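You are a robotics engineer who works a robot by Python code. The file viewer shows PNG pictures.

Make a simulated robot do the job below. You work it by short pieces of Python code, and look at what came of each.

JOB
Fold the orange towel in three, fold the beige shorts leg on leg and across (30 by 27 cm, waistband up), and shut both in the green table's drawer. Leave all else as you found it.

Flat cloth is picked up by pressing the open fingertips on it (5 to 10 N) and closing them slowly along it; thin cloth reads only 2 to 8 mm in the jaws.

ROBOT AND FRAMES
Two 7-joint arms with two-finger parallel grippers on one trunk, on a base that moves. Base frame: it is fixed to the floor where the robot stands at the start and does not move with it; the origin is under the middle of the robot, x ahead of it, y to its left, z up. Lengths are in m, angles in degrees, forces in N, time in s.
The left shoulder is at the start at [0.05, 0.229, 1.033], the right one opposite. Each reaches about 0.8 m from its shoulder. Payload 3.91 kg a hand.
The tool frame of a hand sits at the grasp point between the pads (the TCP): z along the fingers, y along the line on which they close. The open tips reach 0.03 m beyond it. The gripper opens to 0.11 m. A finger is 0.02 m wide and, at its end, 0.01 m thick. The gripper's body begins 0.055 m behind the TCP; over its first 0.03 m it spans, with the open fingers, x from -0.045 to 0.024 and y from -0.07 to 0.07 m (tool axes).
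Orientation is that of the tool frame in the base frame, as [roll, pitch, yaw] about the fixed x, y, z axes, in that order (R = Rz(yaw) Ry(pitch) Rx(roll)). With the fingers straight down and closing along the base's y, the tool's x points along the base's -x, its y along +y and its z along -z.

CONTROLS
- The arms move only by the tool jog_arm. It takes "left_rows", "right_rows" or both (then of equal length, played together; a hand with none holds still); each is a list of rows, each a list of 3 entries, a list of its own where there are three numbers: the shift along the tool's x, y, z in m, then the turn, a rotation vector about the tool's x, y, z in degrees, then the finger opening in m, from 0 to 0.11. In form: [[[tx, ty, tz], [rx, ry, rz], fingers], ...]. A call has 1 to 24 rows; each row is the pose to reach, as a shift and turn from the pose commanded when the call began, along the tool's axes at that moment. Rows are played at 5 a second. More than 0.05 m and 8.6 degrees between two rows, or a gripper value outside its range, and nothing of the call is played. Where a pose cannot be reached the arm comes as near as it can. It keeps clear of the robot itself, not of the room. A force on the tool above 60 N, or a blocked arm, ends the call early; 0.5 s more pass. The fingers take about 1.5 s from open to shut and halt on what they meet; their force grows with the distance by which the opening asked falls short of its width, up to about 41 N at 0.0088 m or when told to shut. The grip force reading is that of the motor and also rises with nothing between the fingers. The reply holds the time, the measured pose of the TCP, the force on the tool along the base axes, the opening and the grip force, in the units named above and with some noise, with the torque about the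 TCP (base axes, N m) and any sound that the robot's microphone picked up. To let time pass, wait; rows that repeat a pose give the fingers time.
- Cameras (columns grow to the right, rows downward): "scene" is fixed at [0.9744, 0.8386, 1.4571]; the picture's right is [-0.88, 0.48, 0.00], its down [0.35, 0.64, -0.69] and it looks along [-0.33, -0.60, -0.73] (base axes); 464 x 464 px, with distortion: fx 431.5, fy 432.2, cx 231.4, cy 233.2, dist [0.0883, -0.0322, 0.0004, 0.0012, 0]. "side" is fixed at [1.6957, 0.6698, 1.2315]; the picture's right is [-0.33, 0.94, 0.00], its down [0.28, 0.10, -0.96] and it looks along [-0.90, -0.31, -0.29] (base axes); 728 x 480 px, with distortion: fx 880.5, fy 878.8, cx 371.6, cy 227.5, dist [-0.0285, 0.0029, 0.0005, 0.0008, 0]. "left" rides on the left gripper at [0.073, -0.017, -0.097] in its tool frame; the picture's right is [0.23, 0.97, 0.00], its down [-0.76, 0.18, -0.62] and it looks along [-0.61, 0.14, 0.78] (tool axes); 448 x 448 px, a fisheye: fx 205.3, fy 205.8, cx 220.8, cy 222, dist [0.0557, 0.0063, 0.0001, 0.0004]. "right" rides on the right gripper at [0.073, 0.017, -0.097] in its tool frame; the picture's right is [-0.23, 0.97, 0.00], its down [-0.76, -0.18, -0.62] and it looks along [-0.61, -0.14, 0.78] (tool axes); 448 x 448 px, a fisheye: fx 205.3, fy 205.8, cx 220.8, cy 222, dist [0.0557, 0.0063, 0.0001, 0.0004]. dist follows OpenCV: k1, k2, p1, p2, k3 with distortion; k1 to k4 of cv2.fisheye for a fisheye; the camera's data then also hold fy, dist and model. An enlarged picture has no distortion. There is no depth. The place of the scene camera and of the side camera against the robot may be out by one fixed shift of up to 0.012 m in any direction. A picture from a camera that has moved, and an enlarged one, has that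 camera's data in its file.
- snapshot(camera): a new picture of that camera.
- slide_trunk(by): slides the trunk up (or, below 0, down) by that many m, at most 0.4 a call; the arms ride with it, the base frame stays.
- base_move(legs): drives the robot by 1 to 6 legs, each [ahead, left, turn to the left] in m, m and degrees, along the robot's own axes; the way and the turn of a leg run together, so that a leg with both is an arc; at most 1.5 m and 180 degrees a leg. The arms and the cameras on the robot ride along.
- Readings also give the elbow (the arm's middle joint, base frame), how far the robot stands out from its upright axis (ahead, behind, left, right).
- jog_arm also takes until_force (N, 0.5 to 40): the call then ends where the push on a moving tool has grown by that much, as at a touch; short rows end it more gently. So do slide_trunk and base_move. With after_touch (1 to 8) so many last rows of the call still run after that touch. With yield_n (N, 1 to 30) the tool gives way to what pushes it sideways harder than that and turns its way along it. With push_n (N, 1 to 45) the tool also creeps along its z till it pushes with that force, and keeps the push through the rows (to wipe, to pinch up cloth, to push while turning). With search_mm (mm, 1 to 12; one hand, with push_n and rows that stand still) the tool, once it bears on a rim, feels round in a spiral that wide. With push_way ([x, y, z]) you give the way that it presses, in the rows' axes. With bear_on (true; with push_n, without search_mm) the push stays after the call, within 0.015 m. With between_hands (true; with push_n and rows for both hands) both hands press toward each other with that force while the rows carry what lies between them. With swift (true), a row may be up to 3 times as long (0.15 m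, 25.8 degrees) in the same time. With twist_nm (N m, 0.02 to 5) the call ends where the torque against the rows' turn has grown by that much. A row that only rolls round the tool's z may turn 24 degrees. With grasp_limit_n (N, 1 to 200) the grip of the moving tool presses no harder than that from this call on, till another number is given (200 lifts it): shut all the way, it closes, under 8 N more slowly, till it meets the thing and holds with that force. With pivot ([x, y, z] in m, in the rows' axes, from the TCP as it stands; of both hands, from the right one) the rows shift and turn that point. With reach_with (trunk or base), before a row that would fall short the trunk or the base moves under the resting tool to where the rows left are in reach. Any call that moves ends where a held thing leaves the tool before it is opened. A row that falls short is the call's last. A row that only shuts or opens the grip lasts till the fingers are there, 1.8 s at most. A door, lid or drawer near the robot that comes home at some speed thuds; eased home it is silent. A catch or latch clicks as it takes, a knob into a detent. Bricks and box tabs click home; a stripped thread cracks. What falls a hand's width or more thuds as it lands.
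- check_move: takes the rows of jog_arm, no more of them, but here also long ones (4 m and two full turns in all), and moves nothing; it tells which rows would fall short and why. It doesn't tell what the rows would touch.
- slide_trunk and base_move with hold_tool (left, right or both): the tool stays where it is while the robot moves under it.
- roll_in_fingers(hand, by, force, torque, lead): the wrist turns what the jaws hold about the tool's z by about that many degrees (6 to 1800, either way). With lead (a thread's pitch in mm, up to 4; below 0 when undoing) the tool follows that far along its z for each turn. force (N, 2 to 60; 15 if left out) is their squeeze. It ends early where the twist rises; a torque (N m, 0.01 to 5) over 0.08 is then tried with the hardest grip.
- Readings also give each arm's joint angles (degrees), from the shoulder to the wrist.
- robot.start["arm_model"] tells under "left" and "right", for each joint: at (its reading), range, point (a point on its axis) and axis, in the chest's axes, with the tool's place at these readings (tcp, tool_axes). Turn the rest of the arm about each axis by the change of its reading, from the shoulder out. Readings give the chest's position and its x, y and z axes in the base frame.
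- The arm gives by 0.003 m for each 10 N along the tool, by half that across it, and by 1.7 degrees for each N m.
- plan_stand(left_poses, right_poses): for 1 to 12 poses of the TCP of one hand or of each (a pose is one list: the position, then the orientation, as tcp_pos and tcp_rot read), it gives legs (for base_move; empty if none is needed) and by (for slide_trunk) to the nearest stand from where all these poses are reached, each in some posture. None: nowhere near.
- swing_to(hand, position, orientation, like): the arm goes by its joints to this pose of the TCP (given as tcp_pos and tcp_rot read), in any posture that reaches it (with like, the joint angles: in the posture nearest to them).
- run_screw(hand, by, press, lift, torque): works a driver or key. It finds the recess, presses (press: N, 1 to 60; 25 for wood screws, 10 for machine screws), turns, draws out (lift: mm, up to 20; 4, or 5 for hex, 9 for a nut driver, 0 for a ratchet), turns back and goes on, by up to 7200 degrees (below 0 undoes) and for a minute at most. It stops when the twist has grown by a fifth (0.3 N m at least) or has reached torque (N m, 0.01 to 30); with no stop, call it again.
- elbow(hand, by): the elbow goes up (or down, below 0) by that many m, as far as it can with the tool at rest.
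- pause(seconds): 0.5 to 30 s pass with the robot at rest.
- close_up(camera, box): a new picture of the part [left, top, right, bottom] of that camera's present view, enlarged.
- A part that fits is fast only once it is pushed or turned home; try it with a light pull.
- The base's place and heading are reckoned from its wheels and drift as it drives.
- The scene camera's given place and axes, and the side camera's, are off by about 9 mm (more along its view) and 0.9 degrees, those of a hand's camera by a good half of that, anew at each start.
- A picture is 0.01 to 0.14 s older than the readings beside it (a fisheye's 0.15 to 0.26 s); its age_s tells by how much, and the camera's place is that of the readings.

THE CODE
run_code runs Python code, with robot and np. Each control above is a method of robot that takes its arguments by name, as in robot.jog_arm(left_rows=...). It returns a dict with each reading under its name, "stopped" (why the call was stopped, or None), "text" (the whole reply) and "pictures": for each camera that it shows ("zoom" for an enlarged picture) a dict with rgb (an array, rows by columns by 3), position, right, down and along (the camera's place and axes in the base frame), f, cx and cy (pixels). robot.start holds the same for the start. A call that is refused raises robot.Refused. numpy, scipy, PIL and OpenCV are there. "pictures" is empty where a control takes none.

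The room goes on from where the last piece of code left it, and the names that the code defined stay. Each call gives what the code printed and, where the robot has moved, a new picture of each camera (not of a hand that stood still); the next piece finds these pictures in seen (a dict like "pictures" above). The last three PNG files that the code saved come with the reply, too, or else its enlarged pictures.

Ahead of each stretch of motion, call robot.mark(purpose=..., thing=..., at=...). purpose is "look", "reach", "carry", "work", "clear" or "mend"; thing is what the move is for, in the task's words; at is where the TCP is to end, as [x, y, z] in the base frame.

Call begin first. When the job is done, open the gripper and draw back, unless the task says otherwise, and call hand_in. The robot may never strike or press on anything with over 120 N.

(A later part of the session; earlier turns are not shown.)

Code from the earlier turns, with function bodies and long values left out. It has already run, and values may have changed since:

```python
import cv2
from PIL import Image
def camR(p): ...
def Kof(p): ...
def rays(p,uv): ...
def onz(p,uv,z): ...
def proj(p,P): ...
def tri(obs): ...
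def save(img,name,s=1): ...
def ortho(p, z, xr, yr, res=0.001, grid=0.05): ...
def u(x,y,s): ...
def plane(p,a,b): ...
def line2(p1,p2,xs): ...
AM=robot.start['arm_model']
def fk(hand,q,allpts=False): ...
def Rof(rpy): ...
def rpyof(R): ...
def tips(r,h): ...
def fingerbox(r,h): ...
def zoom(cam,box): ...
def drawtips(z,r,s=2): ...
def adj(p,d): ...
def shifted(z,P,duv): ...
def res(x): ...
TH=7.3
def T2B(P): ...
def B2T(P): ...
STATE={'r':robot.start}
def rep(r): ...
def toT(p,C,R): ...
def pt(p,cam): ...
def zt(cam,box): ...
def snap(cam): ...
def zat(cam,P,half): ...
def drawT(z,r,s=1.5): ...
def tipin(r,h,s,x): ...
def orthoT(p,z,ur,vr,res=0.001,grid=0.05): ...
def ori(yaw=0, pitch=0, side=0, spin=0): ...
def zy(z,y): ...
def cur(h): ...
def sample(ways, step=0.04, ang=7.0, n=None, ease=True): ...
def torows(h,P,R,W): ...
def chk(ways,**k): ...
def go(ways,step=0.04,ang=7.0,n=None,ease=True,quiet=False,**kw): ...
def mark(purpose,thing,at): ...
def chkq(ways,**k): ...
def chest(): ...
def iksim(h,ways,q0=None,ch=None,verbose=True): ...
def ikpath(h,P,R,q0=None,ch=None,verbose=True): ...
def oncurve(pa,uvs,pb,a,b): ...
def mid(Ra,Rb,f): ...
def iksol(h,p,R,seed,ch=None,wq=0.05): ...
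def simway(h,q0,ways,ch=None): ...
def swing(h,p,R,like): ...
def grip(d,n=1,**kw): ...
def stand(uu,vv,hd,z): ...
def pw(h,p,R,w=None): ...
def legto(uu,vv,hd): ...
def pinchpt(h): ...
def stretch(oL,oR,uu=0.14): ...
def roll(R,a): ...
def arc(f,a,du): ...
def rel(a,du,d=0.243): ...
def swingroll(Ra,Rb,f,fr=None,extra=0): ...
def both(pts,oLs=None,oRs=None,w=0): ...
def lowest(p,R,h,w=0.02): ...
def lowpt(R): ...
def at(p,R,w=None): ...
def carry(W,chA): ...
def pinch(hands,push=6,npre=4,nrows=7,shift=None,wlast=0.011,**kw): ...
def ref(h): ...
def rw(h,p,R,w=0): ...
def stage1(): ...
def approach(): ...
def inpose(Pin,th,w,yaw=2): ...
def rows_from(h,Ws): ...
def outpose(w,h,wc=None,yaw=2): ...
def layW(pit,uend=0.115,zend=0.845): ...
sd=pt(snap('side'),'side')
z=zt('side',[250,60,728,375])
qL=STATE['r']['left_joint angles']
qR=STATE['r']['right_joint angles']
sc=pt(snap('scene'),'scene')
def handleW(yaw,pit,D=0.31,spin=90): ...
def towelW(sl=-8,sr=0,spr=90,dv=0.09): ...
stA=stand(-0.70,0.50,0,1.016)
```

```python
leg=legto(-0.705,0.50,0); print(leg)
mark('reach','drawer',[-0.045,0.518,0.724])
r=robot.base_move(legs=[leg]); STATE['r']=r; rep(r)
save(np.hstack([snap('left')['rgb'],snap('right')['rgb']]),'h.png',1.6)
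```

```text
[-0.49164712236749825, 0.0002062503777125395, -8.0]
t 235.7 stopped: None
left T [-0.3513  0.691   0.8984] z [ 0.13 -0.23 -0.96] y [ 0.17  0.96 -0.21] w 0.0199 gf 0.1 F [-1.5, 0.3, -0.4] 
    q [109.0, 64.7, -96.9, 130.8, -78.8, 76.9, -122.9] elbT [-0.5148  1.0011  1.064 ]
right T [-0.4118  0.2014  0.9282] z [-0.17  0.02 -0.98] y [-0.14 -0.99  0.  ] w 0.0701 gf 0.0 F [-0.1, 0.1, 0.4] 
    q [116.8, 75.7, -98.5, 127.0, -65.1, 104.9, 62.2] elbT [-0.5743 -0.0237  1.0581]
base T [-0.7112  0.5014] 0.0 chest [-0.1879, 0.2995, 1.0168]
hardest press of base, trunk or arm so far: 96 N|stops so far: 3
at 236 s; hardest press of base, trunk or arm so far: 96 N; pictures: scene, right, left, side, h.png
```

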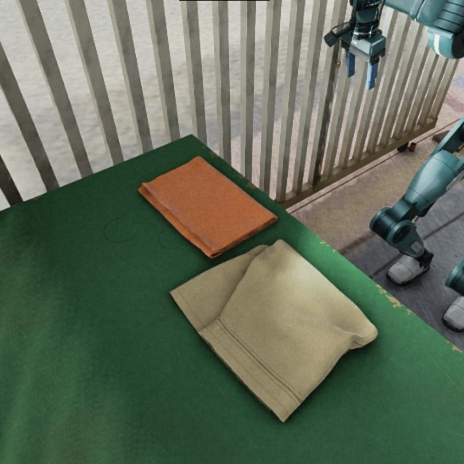

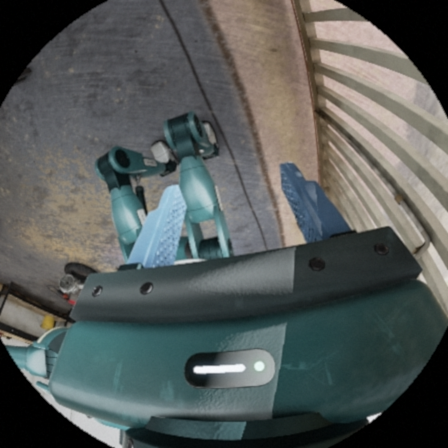

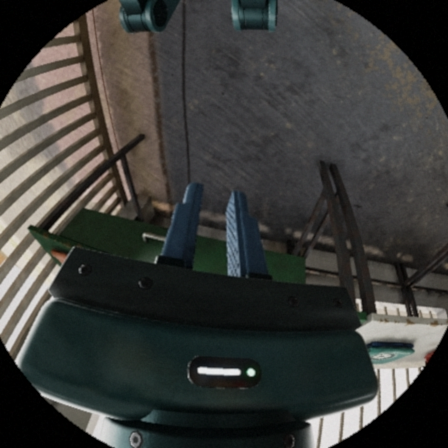

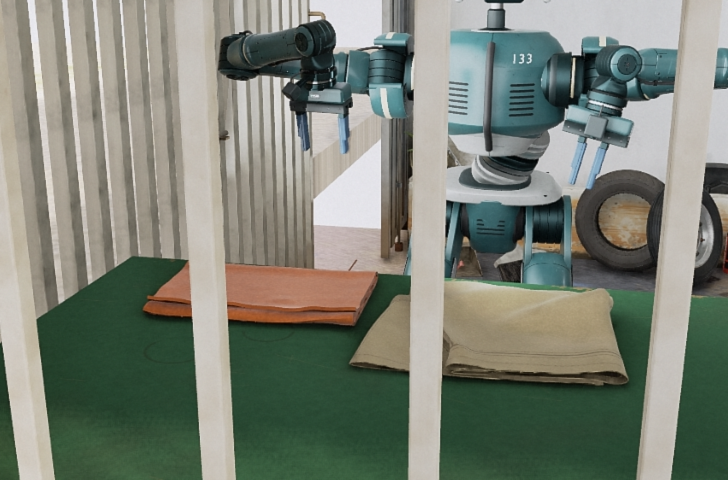

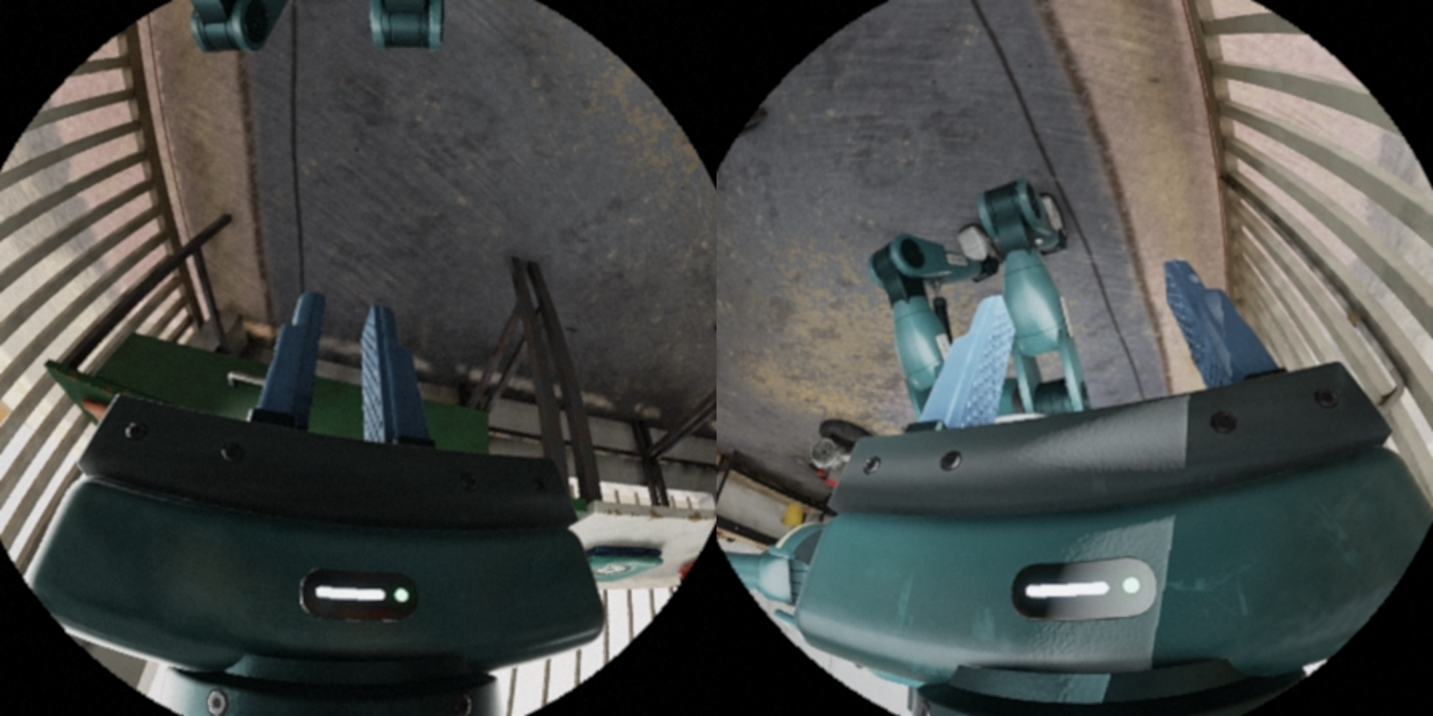

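```python
RH=ori(0,65,0,90); GH=np.array([-0.037,0.518,0.721])
RTW=ori(0,10,10,-90)
pl,Rl=cur('left'); pr,Rr=cur('right')
W={'left':[(np.array([-0.26,0.60,0.83]),mid(Rl,RH,0.6),0.04),(GH-RH[:,2]*0.13,RH,0.05)],
   'right':[rw('right',[-0.30,0.19,0.90],mid(Rr,RTW,0.6),0.065),rw('right',[-0.19,0.18,0.89],RTW,0.06)]}
print(chkq(W))
r=go(W)
PL1=snap('left'); save(np.hstack([PL1['rgb'],snap('right')['rgb']]),'h.png',1.6)
```

```text
(17, 'every row is in reach')
t 239.6 stopped: None
left T [-0.1534  0.5183  0.7759] z [ 0.9   0.   -0.43] y [-0.43 -0.   -0.9 ] w 0.0499 gf 0.1 F [-3.0, -0.2, -1.0] 
    q [89.8, 12.2, -119.9, 99.1, -163.7, 76.7, 26.8] elbT [-0.3518  0.7776  1.0059]
right T [-0.1945  0.1753  0.9187] z [ 0.17  0.17 -0.97] y [0.98 0.   0.17] w 0.0612 gf 0.0 F [-0.1, -0.1, 0.2] 
    q [103.4, 60.2, -93.0, 89.7, -79.6, 85.1, -61.1] elbT [-0.4941  0.0125  1.0559]
base T [-0.7113  0.5014] 0.0 chest [-0.1868, 0.2995, 1.0169]
left joints allow a turn about the tool's z of: [220.0, -140.0]|right joints allow a turn about the tool's z of: [230.0, -110.0]|hardest press of base, trunk or arm so far: 96 N|stops so far: 3
at 240 s; hardest press of base, trunk or arm so far: 96 N; pictures: scene, right, left, side, h.png
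```

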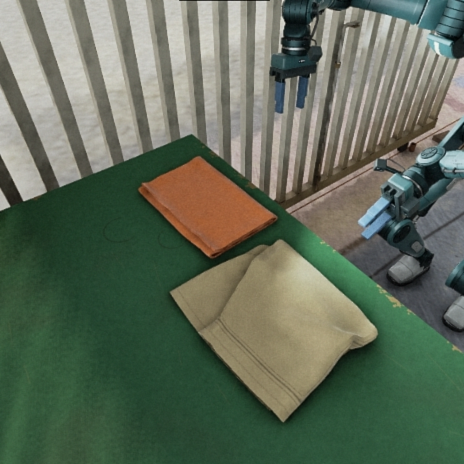

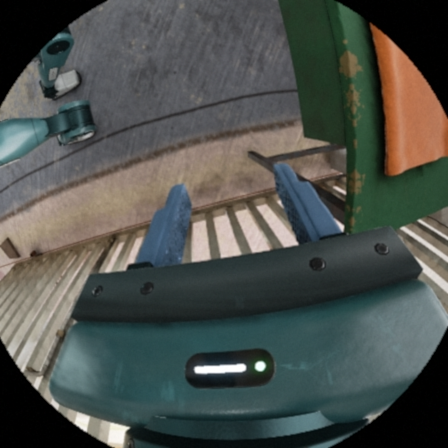

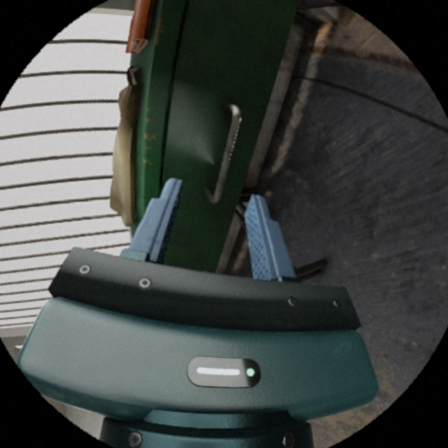

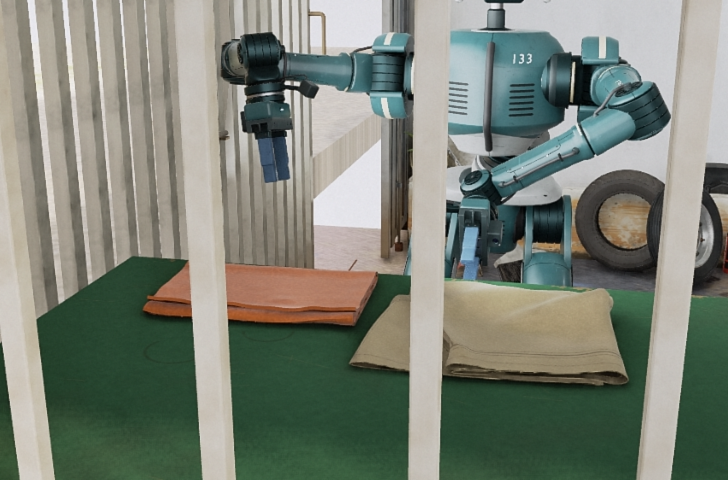

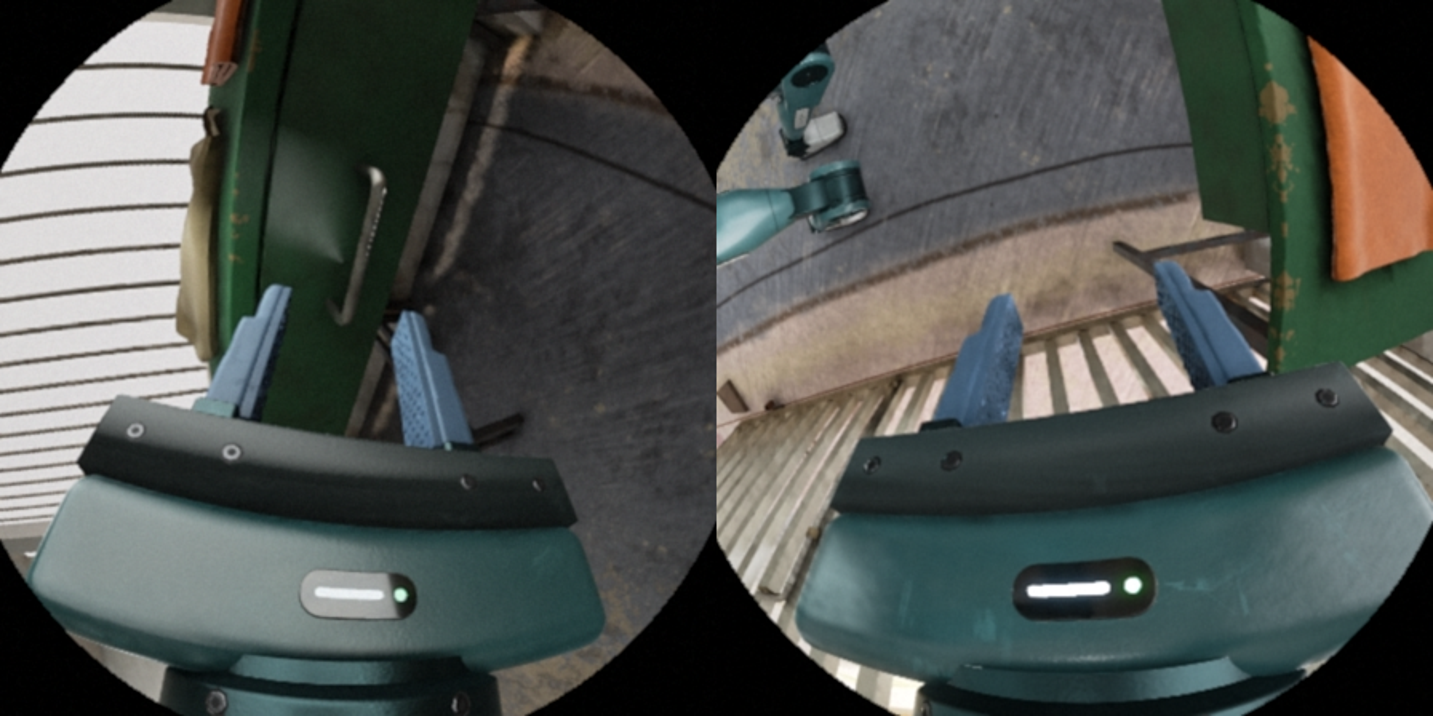

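```python
def overlay(z,segs,s=2,col=(255,0,0)):
    im=np.ascontiguousarray(np.array(Image.fromarray(z['rgb'].astype(np.uint8)).resize((int(z['rgb'].shape[1]*s),int(z['rgb'].shape[0]*s)),Image.BICUBIC)))
    for a,b in segs:
        P=np.linspace(a,b,12); uv=(proj(z,P)+0.5)*s-0.5
        for i in range(11): cv2.line(im,tuple(np.round(uv[i]).astype(int)),tuple(np.round(uv[i+1]).astype(int)),col,1,cv2.LINE_AA)
    return im
def tipsegs(h):
    p,R=cur(h); w=STATE['r'][h+'_width']; S_=[]
    for sg in (1,-1):
        c=[p+R@[x,sg*y,0.03] for x,y in ((-0.01,w/2),(0.01,w/2),(0.01,w/2+0.01),(-0.01,w/2+0.01))]
        S_+=[(c[i],c[(i+1)%4]) for i in range(4)]
    return S_
z=zt('left',[120,60,300,240])
segs=[([-0.037,0.459,0.721],[-0.037,0.577,0.721]),([-0.037,0.459,0.721],[0,0.459,0.721]),([-0.037,0.577,0.721],[0,0.577,0.721]),([0,0.3,0.8],[0,0.8,0.8]),([0,0.3,0.669],[0,0.8,0.669])]
save(overlay(z,segs+tipsegs('left')),'l0.png')
a=zat('scene',ref('left'),22); b=zat('scene',ref('right'),22)
save(np.hstack([overlay(a,tipsegs('left'),1.4),overlay(b,tipsegs('right'),1.4)]),'s0.png')
a=zat('side',ref('left')+[0,0,0.02],25); b=zat('side',ref('right'),25)
save(np.hstack([overlay(a,tipsegs('left'),1),overlay(b,tipsegs('right'),1)]),'d0.png')
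```

```text
at 240 s; hardest press of base, trunk or arm so far: 96 N; pictures: l0.png, s0.png, d0.png
```

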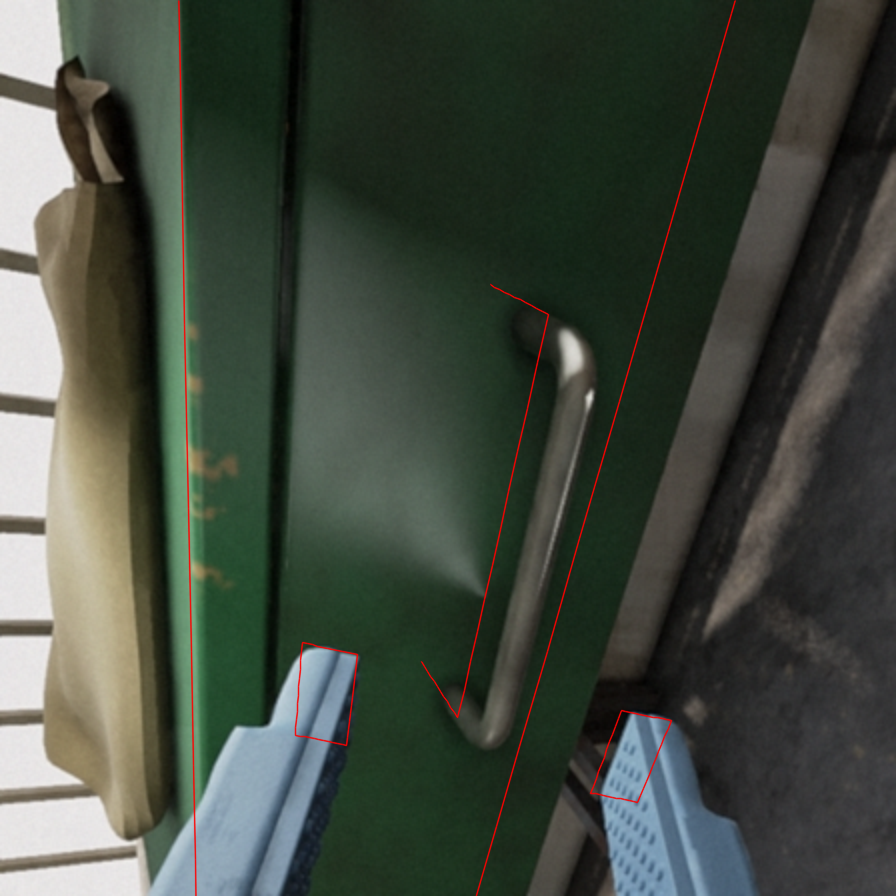

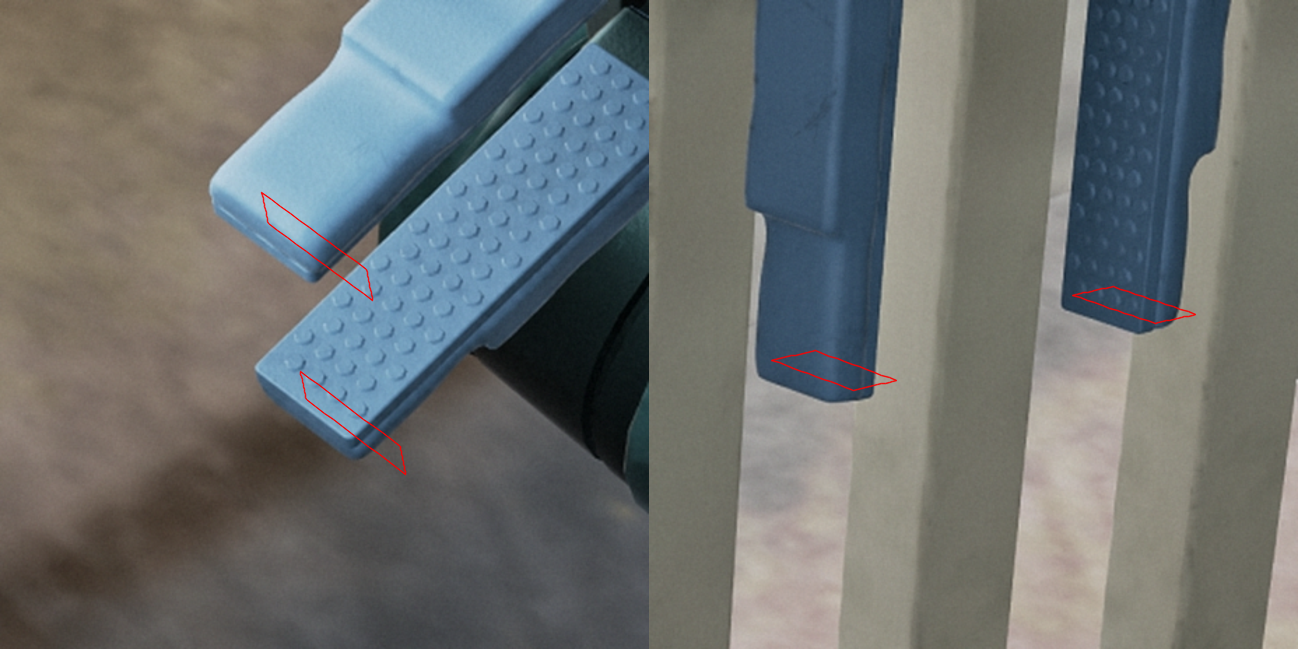

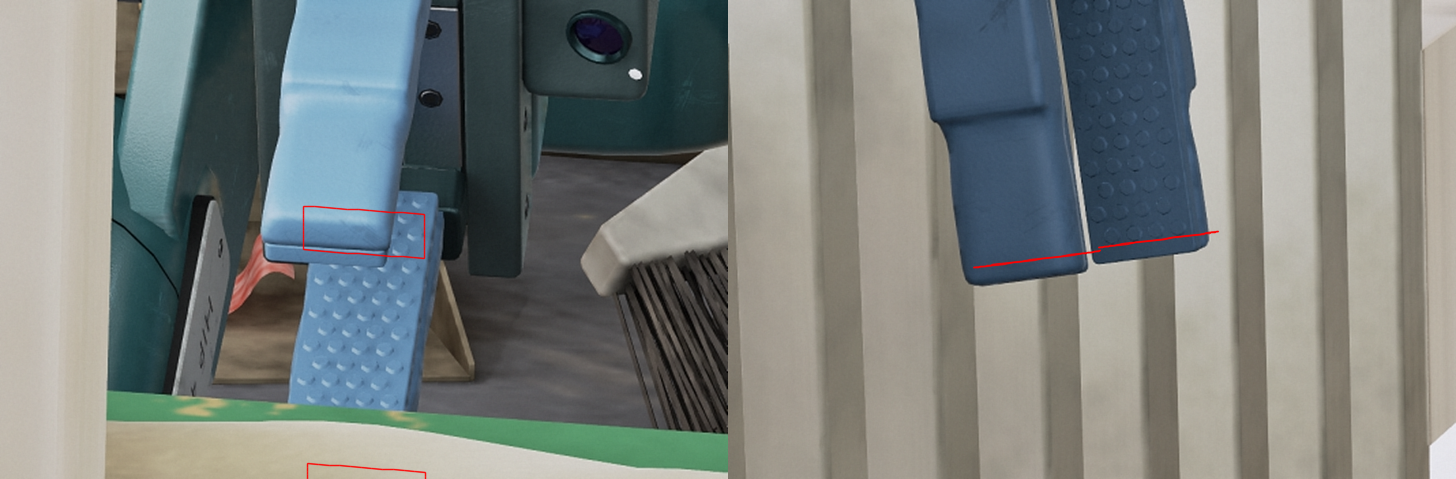

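```python
ZL1=z
r=go({'left':[(GH+[0,0.005,-0.007]-RH[:,2]*0.062,RH,0.05)]},step=0.03)
ZL2=zt('left',[120,40,320,240])
save(overlay(ZL2,tipsegs('left')),'l0.png')
```

```text
t 240.9 stopped: None
left T [-0.0933  0.5233  0.7402] z [ 0.91  0.   -0.42] y [-0.42  0.   -0.91] w 0.0499 gf 0.1 F [-3.6, -0.4, -1.0] 
    q [88.2, 7.3, -125.7, 82.2, -163.6, 63.9, 29.3] elbT [-0.3499  0.7522  0.995 ]
right T [-0.1944  0.1749  0.9187] z [ 0.17  0.17 -0.97] y [ 0.98 -0.    0.17] w 0.0612 gf 0.0 F [-0.1, -0.1, 0.5] 
    q [103.4, 60.2, -93.0, 89.7, -79.6, 85.2, -61.0] elbT [-0.4941  0.0125  1.0549]
base T [-0.7112  0.5014] 0.0 chest [-0.1869, 0.2996, 1.0164]
left joints allow a turn about the tool's z of: [220.0, -140.0]|hardest press of base, trunk or arm so far: 96 N|stops so far: 3
at 241 s; hardest press of base, trunk or arm so far: 96 N; pictures: scene, left, side, l0.png
```

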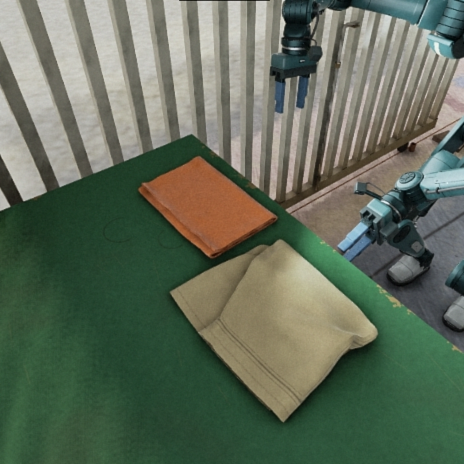

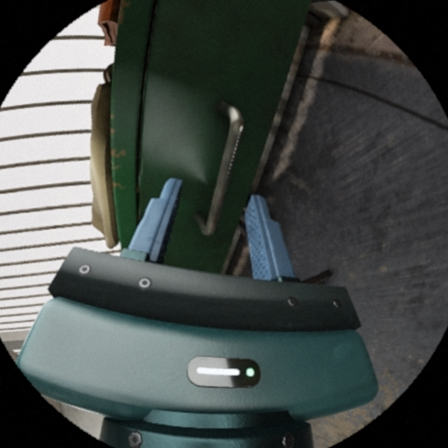

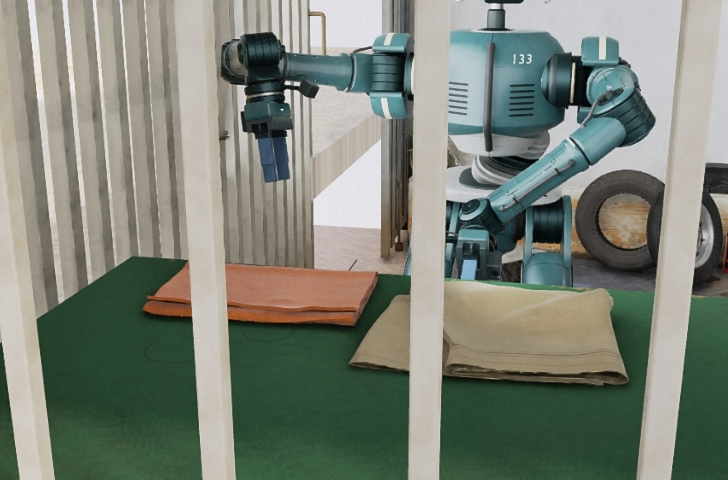

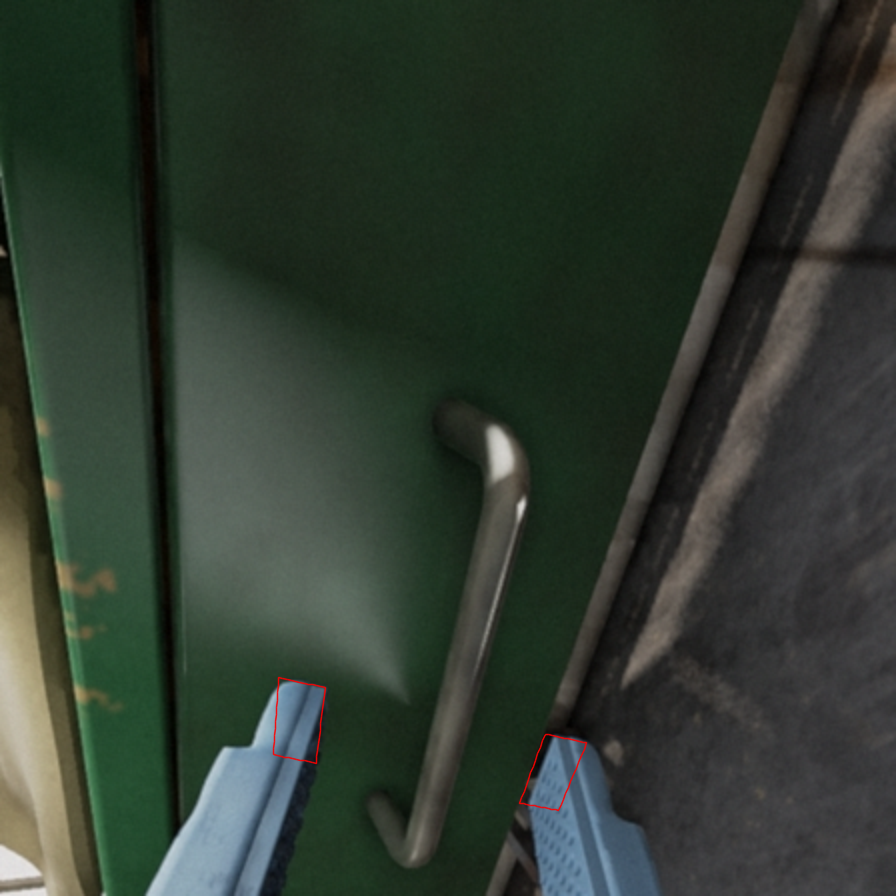

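```python
def uv2(x,y,s=2): return ((x+0.5)/s-0.5,(y+0.5)/s-0.5)
for name,a,b in (('postR',(531,328),(457,422)),('postL',(456,697),(380,803)),('cornerL',(489,735),(413,852)),('cornerR',(574,365),(503,465)),('rust',(205,572),(90,697)),('rust2',(192,386),(53,489))):
    print(name,tri([(ZL1,uv2(*a)),(ZL2,uv2(*b))]))
# lines along v: intersect the two view planes
def ray(p,uv):
    P=onz(p,uv,p['position'][2]-0.1)[0]-p['position']; return P/np.linalg.norm(P)
def lineuz(pts):
    A=[];b=[]
    for p,uv in pts:
        d=ray(p,uv); n=np.array([-d[2],d[0]]); n/=np.linalg.norm(n); A.append(n); b.append(n@np.array(p['position'])[[0,2]])
    return np.linalg.lstsq(np.array(A),np.array(b),rcond=None)[0], [np.degrees(np.arctan2(-a[0],a[1])).round(2) for a in A]
print('bar',lineuz([(ZL1,uv2(561,450)),(ZL1,uv2(520,630)),(ZL2,uv2(492,560)),(ZL2,uv2(445,740))]))
print('bottom',lineuz([(ZL1,uv2(765,150)),(ZL1,uv2(645,520)),(ZL2,uv2(707,270)),(ZL2,uv2(609,540))]))
print('gap',lineuz([(ZL1,uv2(287,200)),(ZL1,uv2(275,500)),(ZL2,uv2(150,250)),(ZL2,uv2(163,550))]))
print(ZL1['position'],ZL2['position'])
```

```text
postR (array([0.0274, 0.4707, 0.6913]), [0.0004, 0.0004])
postL (array([-0.0101,  0.5862,  0.7093]), [0.0002, 0.0002])
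cornerL (array([-0.0398,  0.5829,  0.7089]), [0.0, 0.0])
cornerR (array([-0.0289,  0.47  ,  0.7051]), [0.0004, 0.0004])
rust (array([-0.0085,  0.5426,  0.7966]), [0.0003, 0.0003])
rust2 (array([-0.0004,  0.4953,  0.7986]), [0.0002, 0.0002])
bar (array([-0.2481,  0.834 ]), [np.float64(-30.94), np.float64(-31.33), np.float64(-31.19), np.float64(-31.15)])
bottom (array([-0.0282,  0.6658]), [np.float64(-37.6), np.float64(-37.82), np.float64(-39.92), np.float64(-39.87)])
gap (array([-0.0019,  0.7767]), [np.float64(-12.31), np.float64(-12.43), np.float64(-4.92), np.float64(-4.89)])
[-0.2389  0.4386  0.8287] [-0.179   0.443   0.7919]
at 241 s; hardest press of base, trunk or arm so far: 96 N; pictures: none, as the robot has not moved
```

```python
GH=np.array([-0.040,0.525,0.708])
G=GH-RH[:,2]*0.010
print(chkq({'left':[(G,RH,0.04),(G+[-0.16,0,0],RH,0),(G+[-0.335,0,0],RH,0)]}))
r=go({'left':[(G,RH,0.04)]},step=0.025)
F0=np.array(r['left_force'])
if not r['stopped'] and abs(F0[0])<8:
    r=grip({'left':0.0})
save(snap('left')['rgb'],'l0.png',2)
```

```text
(12, 'every row is in reach')
t 242.1 stopped: None
left T [-0.0492  0.5247  0.7115] z [ 0.91 -0.   -0.42] y [-0.42  0.   -0.91] w 0.041 gf 0.1 F [-3.3, -0.3, -1.1] 
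    q [83.4, 2.9, -127.5, 66.1, -164.2, 53.6, 28.9] elbT [-0.352   0.7294  0.97  ]
right T [-0.1944  0.1749  0.9184] z [ 0.17  0.17 -0.97] y [ 0.98 -0.    0.17] w 0.0612 gf 0.1 F [-0.2, -0.2, 0.2] 
    q [103.3, 60.2, -93.0, 89.8, -79.7, 85.1, -61.0] elbT [-0.4942  0.0124  1.0561]
base T [-0.7112  0.5014] 0.0 chest [-0.1868, 0.2995, 1.017]
left joints allow a turn about the tool's z of: [210.0, -140.0]|hardest press of base, trunk or arm so far: 96 N|stops so far: 3
t 243.1 stopped: None
left T [-0.0483  0.5248  0.7141] z [ 0.91 -0.   -0.42] y [-0.42 -0.   -0.91] w 0.0096 gf 41.2 F [-2.2, -0.2, 2.0] 
    q [83.5, 3.0, -127.3, 66.1, -164.2, 53.6, 29.1] elbT [-0.352   0.7294  0.97  ]
right T [-0.1945  0.1749  0.9186] z [ 0.17  0.17 -0.97] y [ 0.98 -0.    0.17] w 0.0612 gf 0.1 F [0.1, -0.1, 0.1] 
    q [103.3, 60.2, -93.0, 89.8, -79.7, 85.0, -61.0] elbT [-0.4942  0.0124  1.0561]
base T [-0.7112  0.5014] 0.0 chest [-0.187, 0.2995, 1.0171]
left joints allow a turn about the tool's z of: [210.0, -140.0]|hardest press of base, trunk or arm so far: 96 N|stops so far: 3
at 243 s; hardest press of base, trunk or arm so far: 96 N; pictures: scene, left, side, l0.png
```

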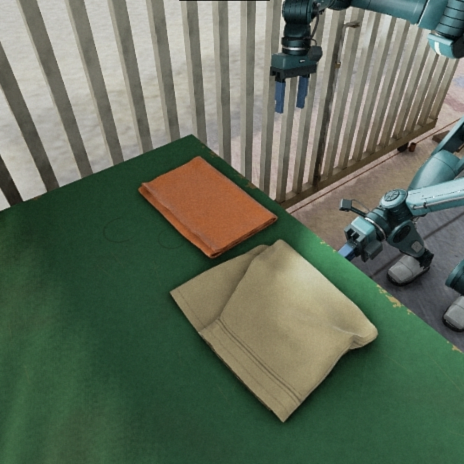

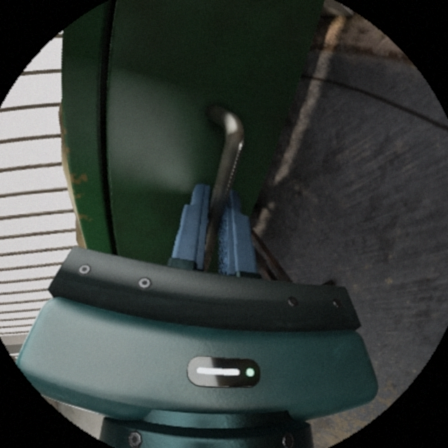

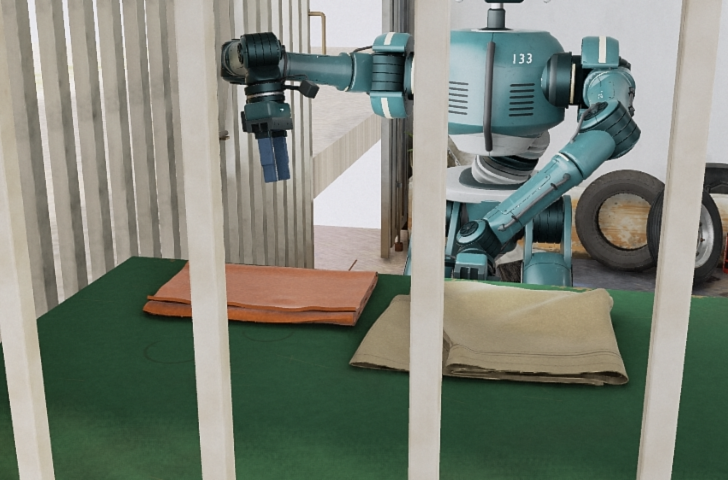

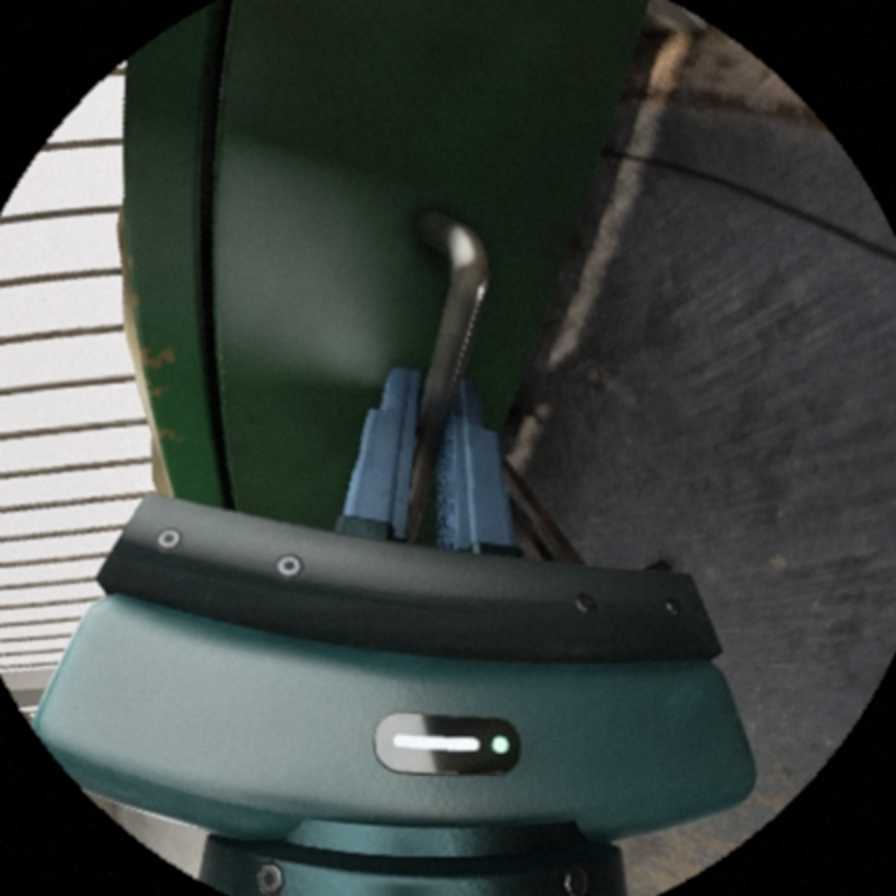

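```python
mark('work','drawer',[-0.36,0.525,0.714])
U0=cur('left')[0].copy()
def pullrows(ds,w=0.0,h='left'):
    R=cur(h)[1]; return [[(np.array([-d,0,0])@R).tolist(),[0,0,0],w] for d in ds]
r=robot.jog_arm(left_rows=pullrows([0.005,0.01,0.015,0.02]),until_force=35); rep(r)
if not r['stopped']:
    ds=np.cumsum([0.01,0.018,0.022,0.022,0.022,0.022,0.022,0.02,0.014,0.008])
    r=robot.jog_arm(left_rows=pullrows(ds),yield_n=8); rep(r)
print('open',U0-cur('left')[0])
z=zat('scene',[-0.1,0.5,0.72],115); save(z['rgb'],'s0.png',2)
save(np.hstack([snap('left')['rgb'],snap('right')['rgb']]),'h.png',1.6)
```

```text
t 244.3 stopped: None
left T [-0.0637  0.5249  0.7139] z [ 0.91 -0.   -0.41] y [-0.41 -0.01 -0.91] w 0.0096 gf 41.6 F [9.1, -1.0, 0.0] 
    q [84.8, 3.7, -128.6, 70.9, -164.7, 56.8, 31.6] elbT [-0.3513  0.7342  0.9771]
right T [-0.1941  0.1747  0.9182] z [ 0.17  0.17 -0.97] y [ 0.98 -0.    0.17] w 0.0612 gf 0.1 F [0.0, -0.2, 0.2] 
    q [103.3, 60.2, -93.0, 89.8, -79.7, 85.1, -61.0] elbT [-0.4942  0.0124  1.0561]
base T [-0.7112  0.5014] 0.0 chest [-0.1863, 0.2994, 1.0171]
left joints allow a turn about the tool's z of: [210.0, -140.0]|hardest press of base, trunk or arm so far: 96 N|stops so far: 3
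t 246.8 stopped: None
left T [-0.2424  0.525   0.7134] z [ 0.91  0.   -0.41] y [-0.41 -0.   -0.91] w 0.0096 gf 40.6 F [10.8, -2.4, -4.0] 
    q [90.3, 2.1, -136.8, 108.3, -164.7, 88.8, 49.0] elbT [-0.3484  0.727   1.0041]
right T [-0.1938  0.1747  0.918 ] z [ 0.17  0.17 -0.97] y [ 0.98 -0.    0.17] w 0.0612 gf 0.0 F [-0.1, -0.1, 0.2] 
    q [103.3, 60.2, -93.0, 89.8, -79.7, 85.1, -61.0] elbT [-0.4942  0.0124  1.0561]
base T [-0.7112  0.5014] 0.0 chest [-0.1861, 0.2995, 1.0174]
left joints allow a turn about the tool's z of: [230.0, -120.0]|hardest press of base, trunk or arm so far: 96 N|stops so far: 3
open [ 0.1942 -0.0002  0.0007]
at 247 s; hardest press of base, trunk or arm so far: 96 N; pictures: scene, left, side, s0.png, h.png
```

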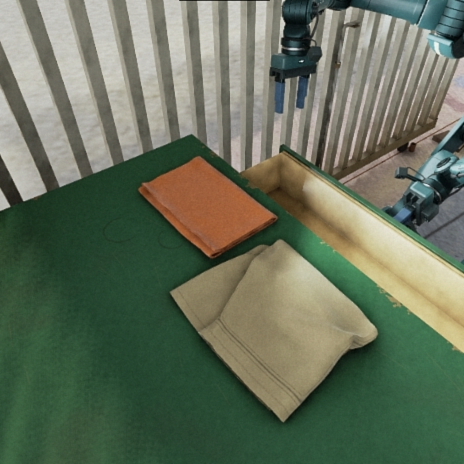

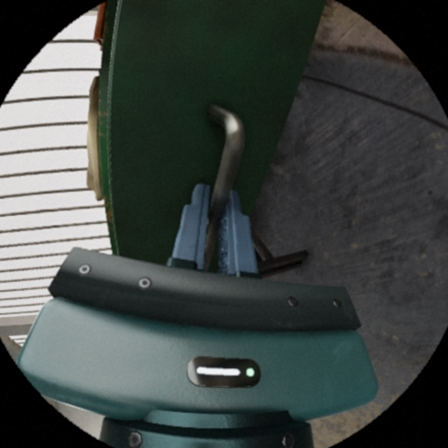

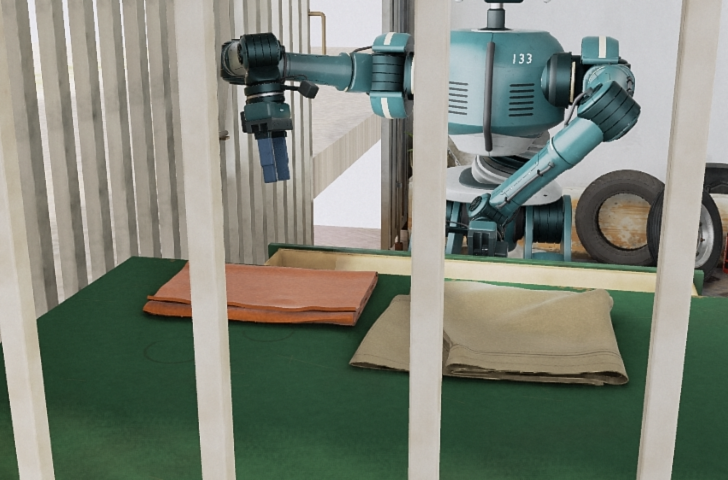

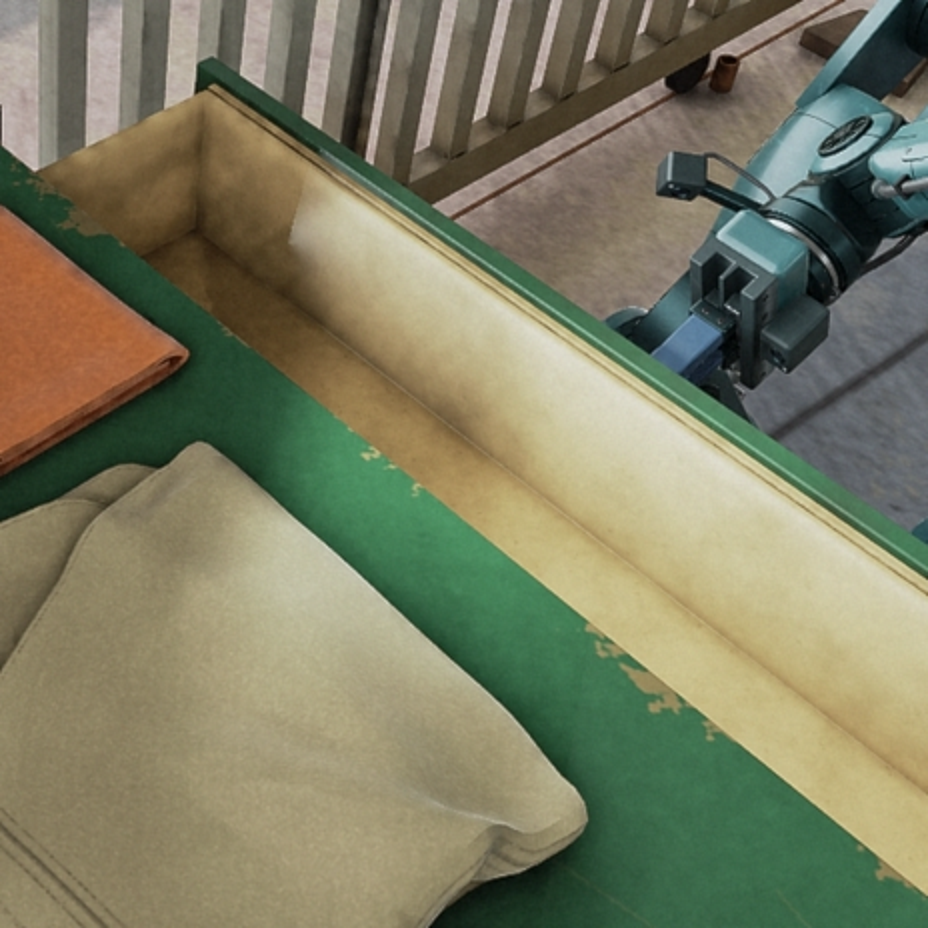

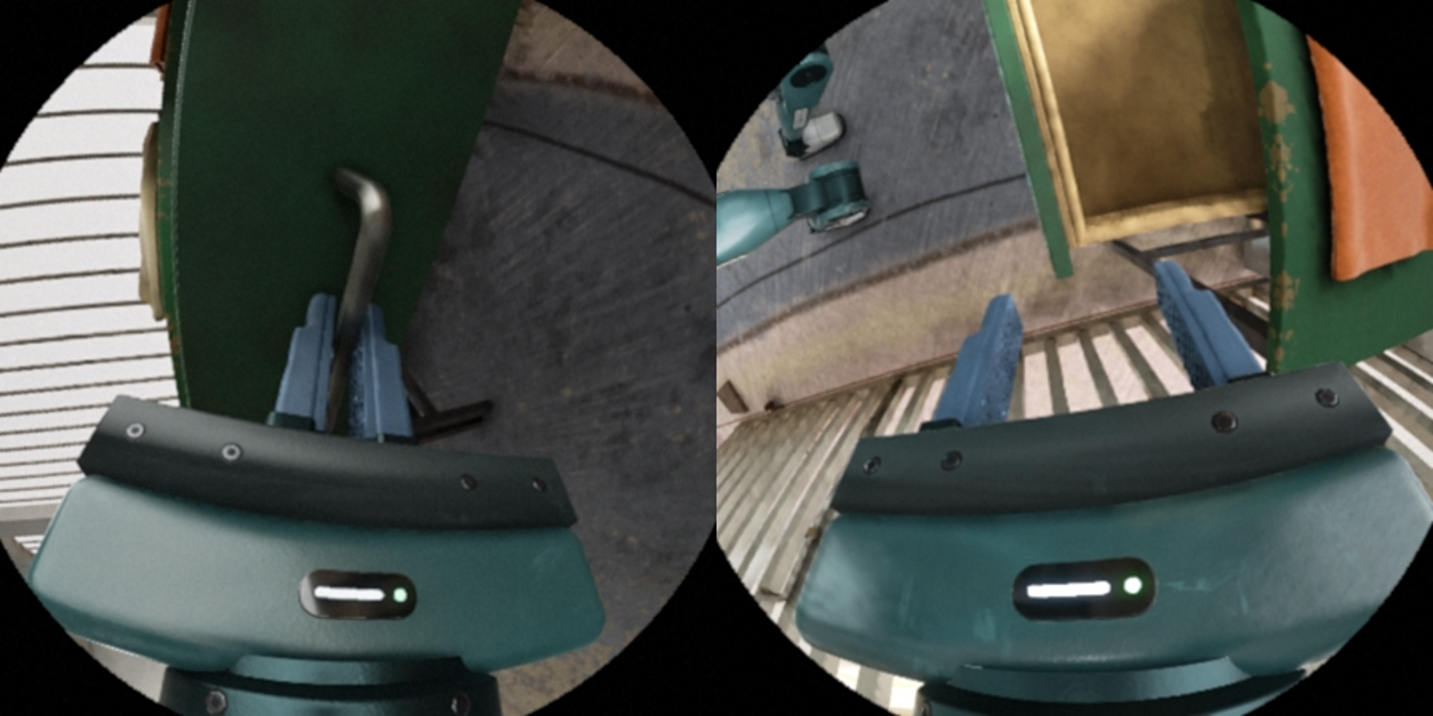

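```python
ZS=z
ZR=zt('right',[170,40,370,240]); save(ZR['rgb'],'r0.png',2)
ZD=zt('side',[250,215,728,330]); save(ZD['rgb'],'d0.png',2); print(ZD['rgb'].shape)
ZS2=zat('scene',[-0.16,0.2,0.72],40); save(ZS2['rgb'],'s0.png',2)
```

```text
(479, 728, 3)
at 247 s; hardest press of base, trunk or arm so far: 96 N; pictures: r0.png, d0.png, s0.png
```

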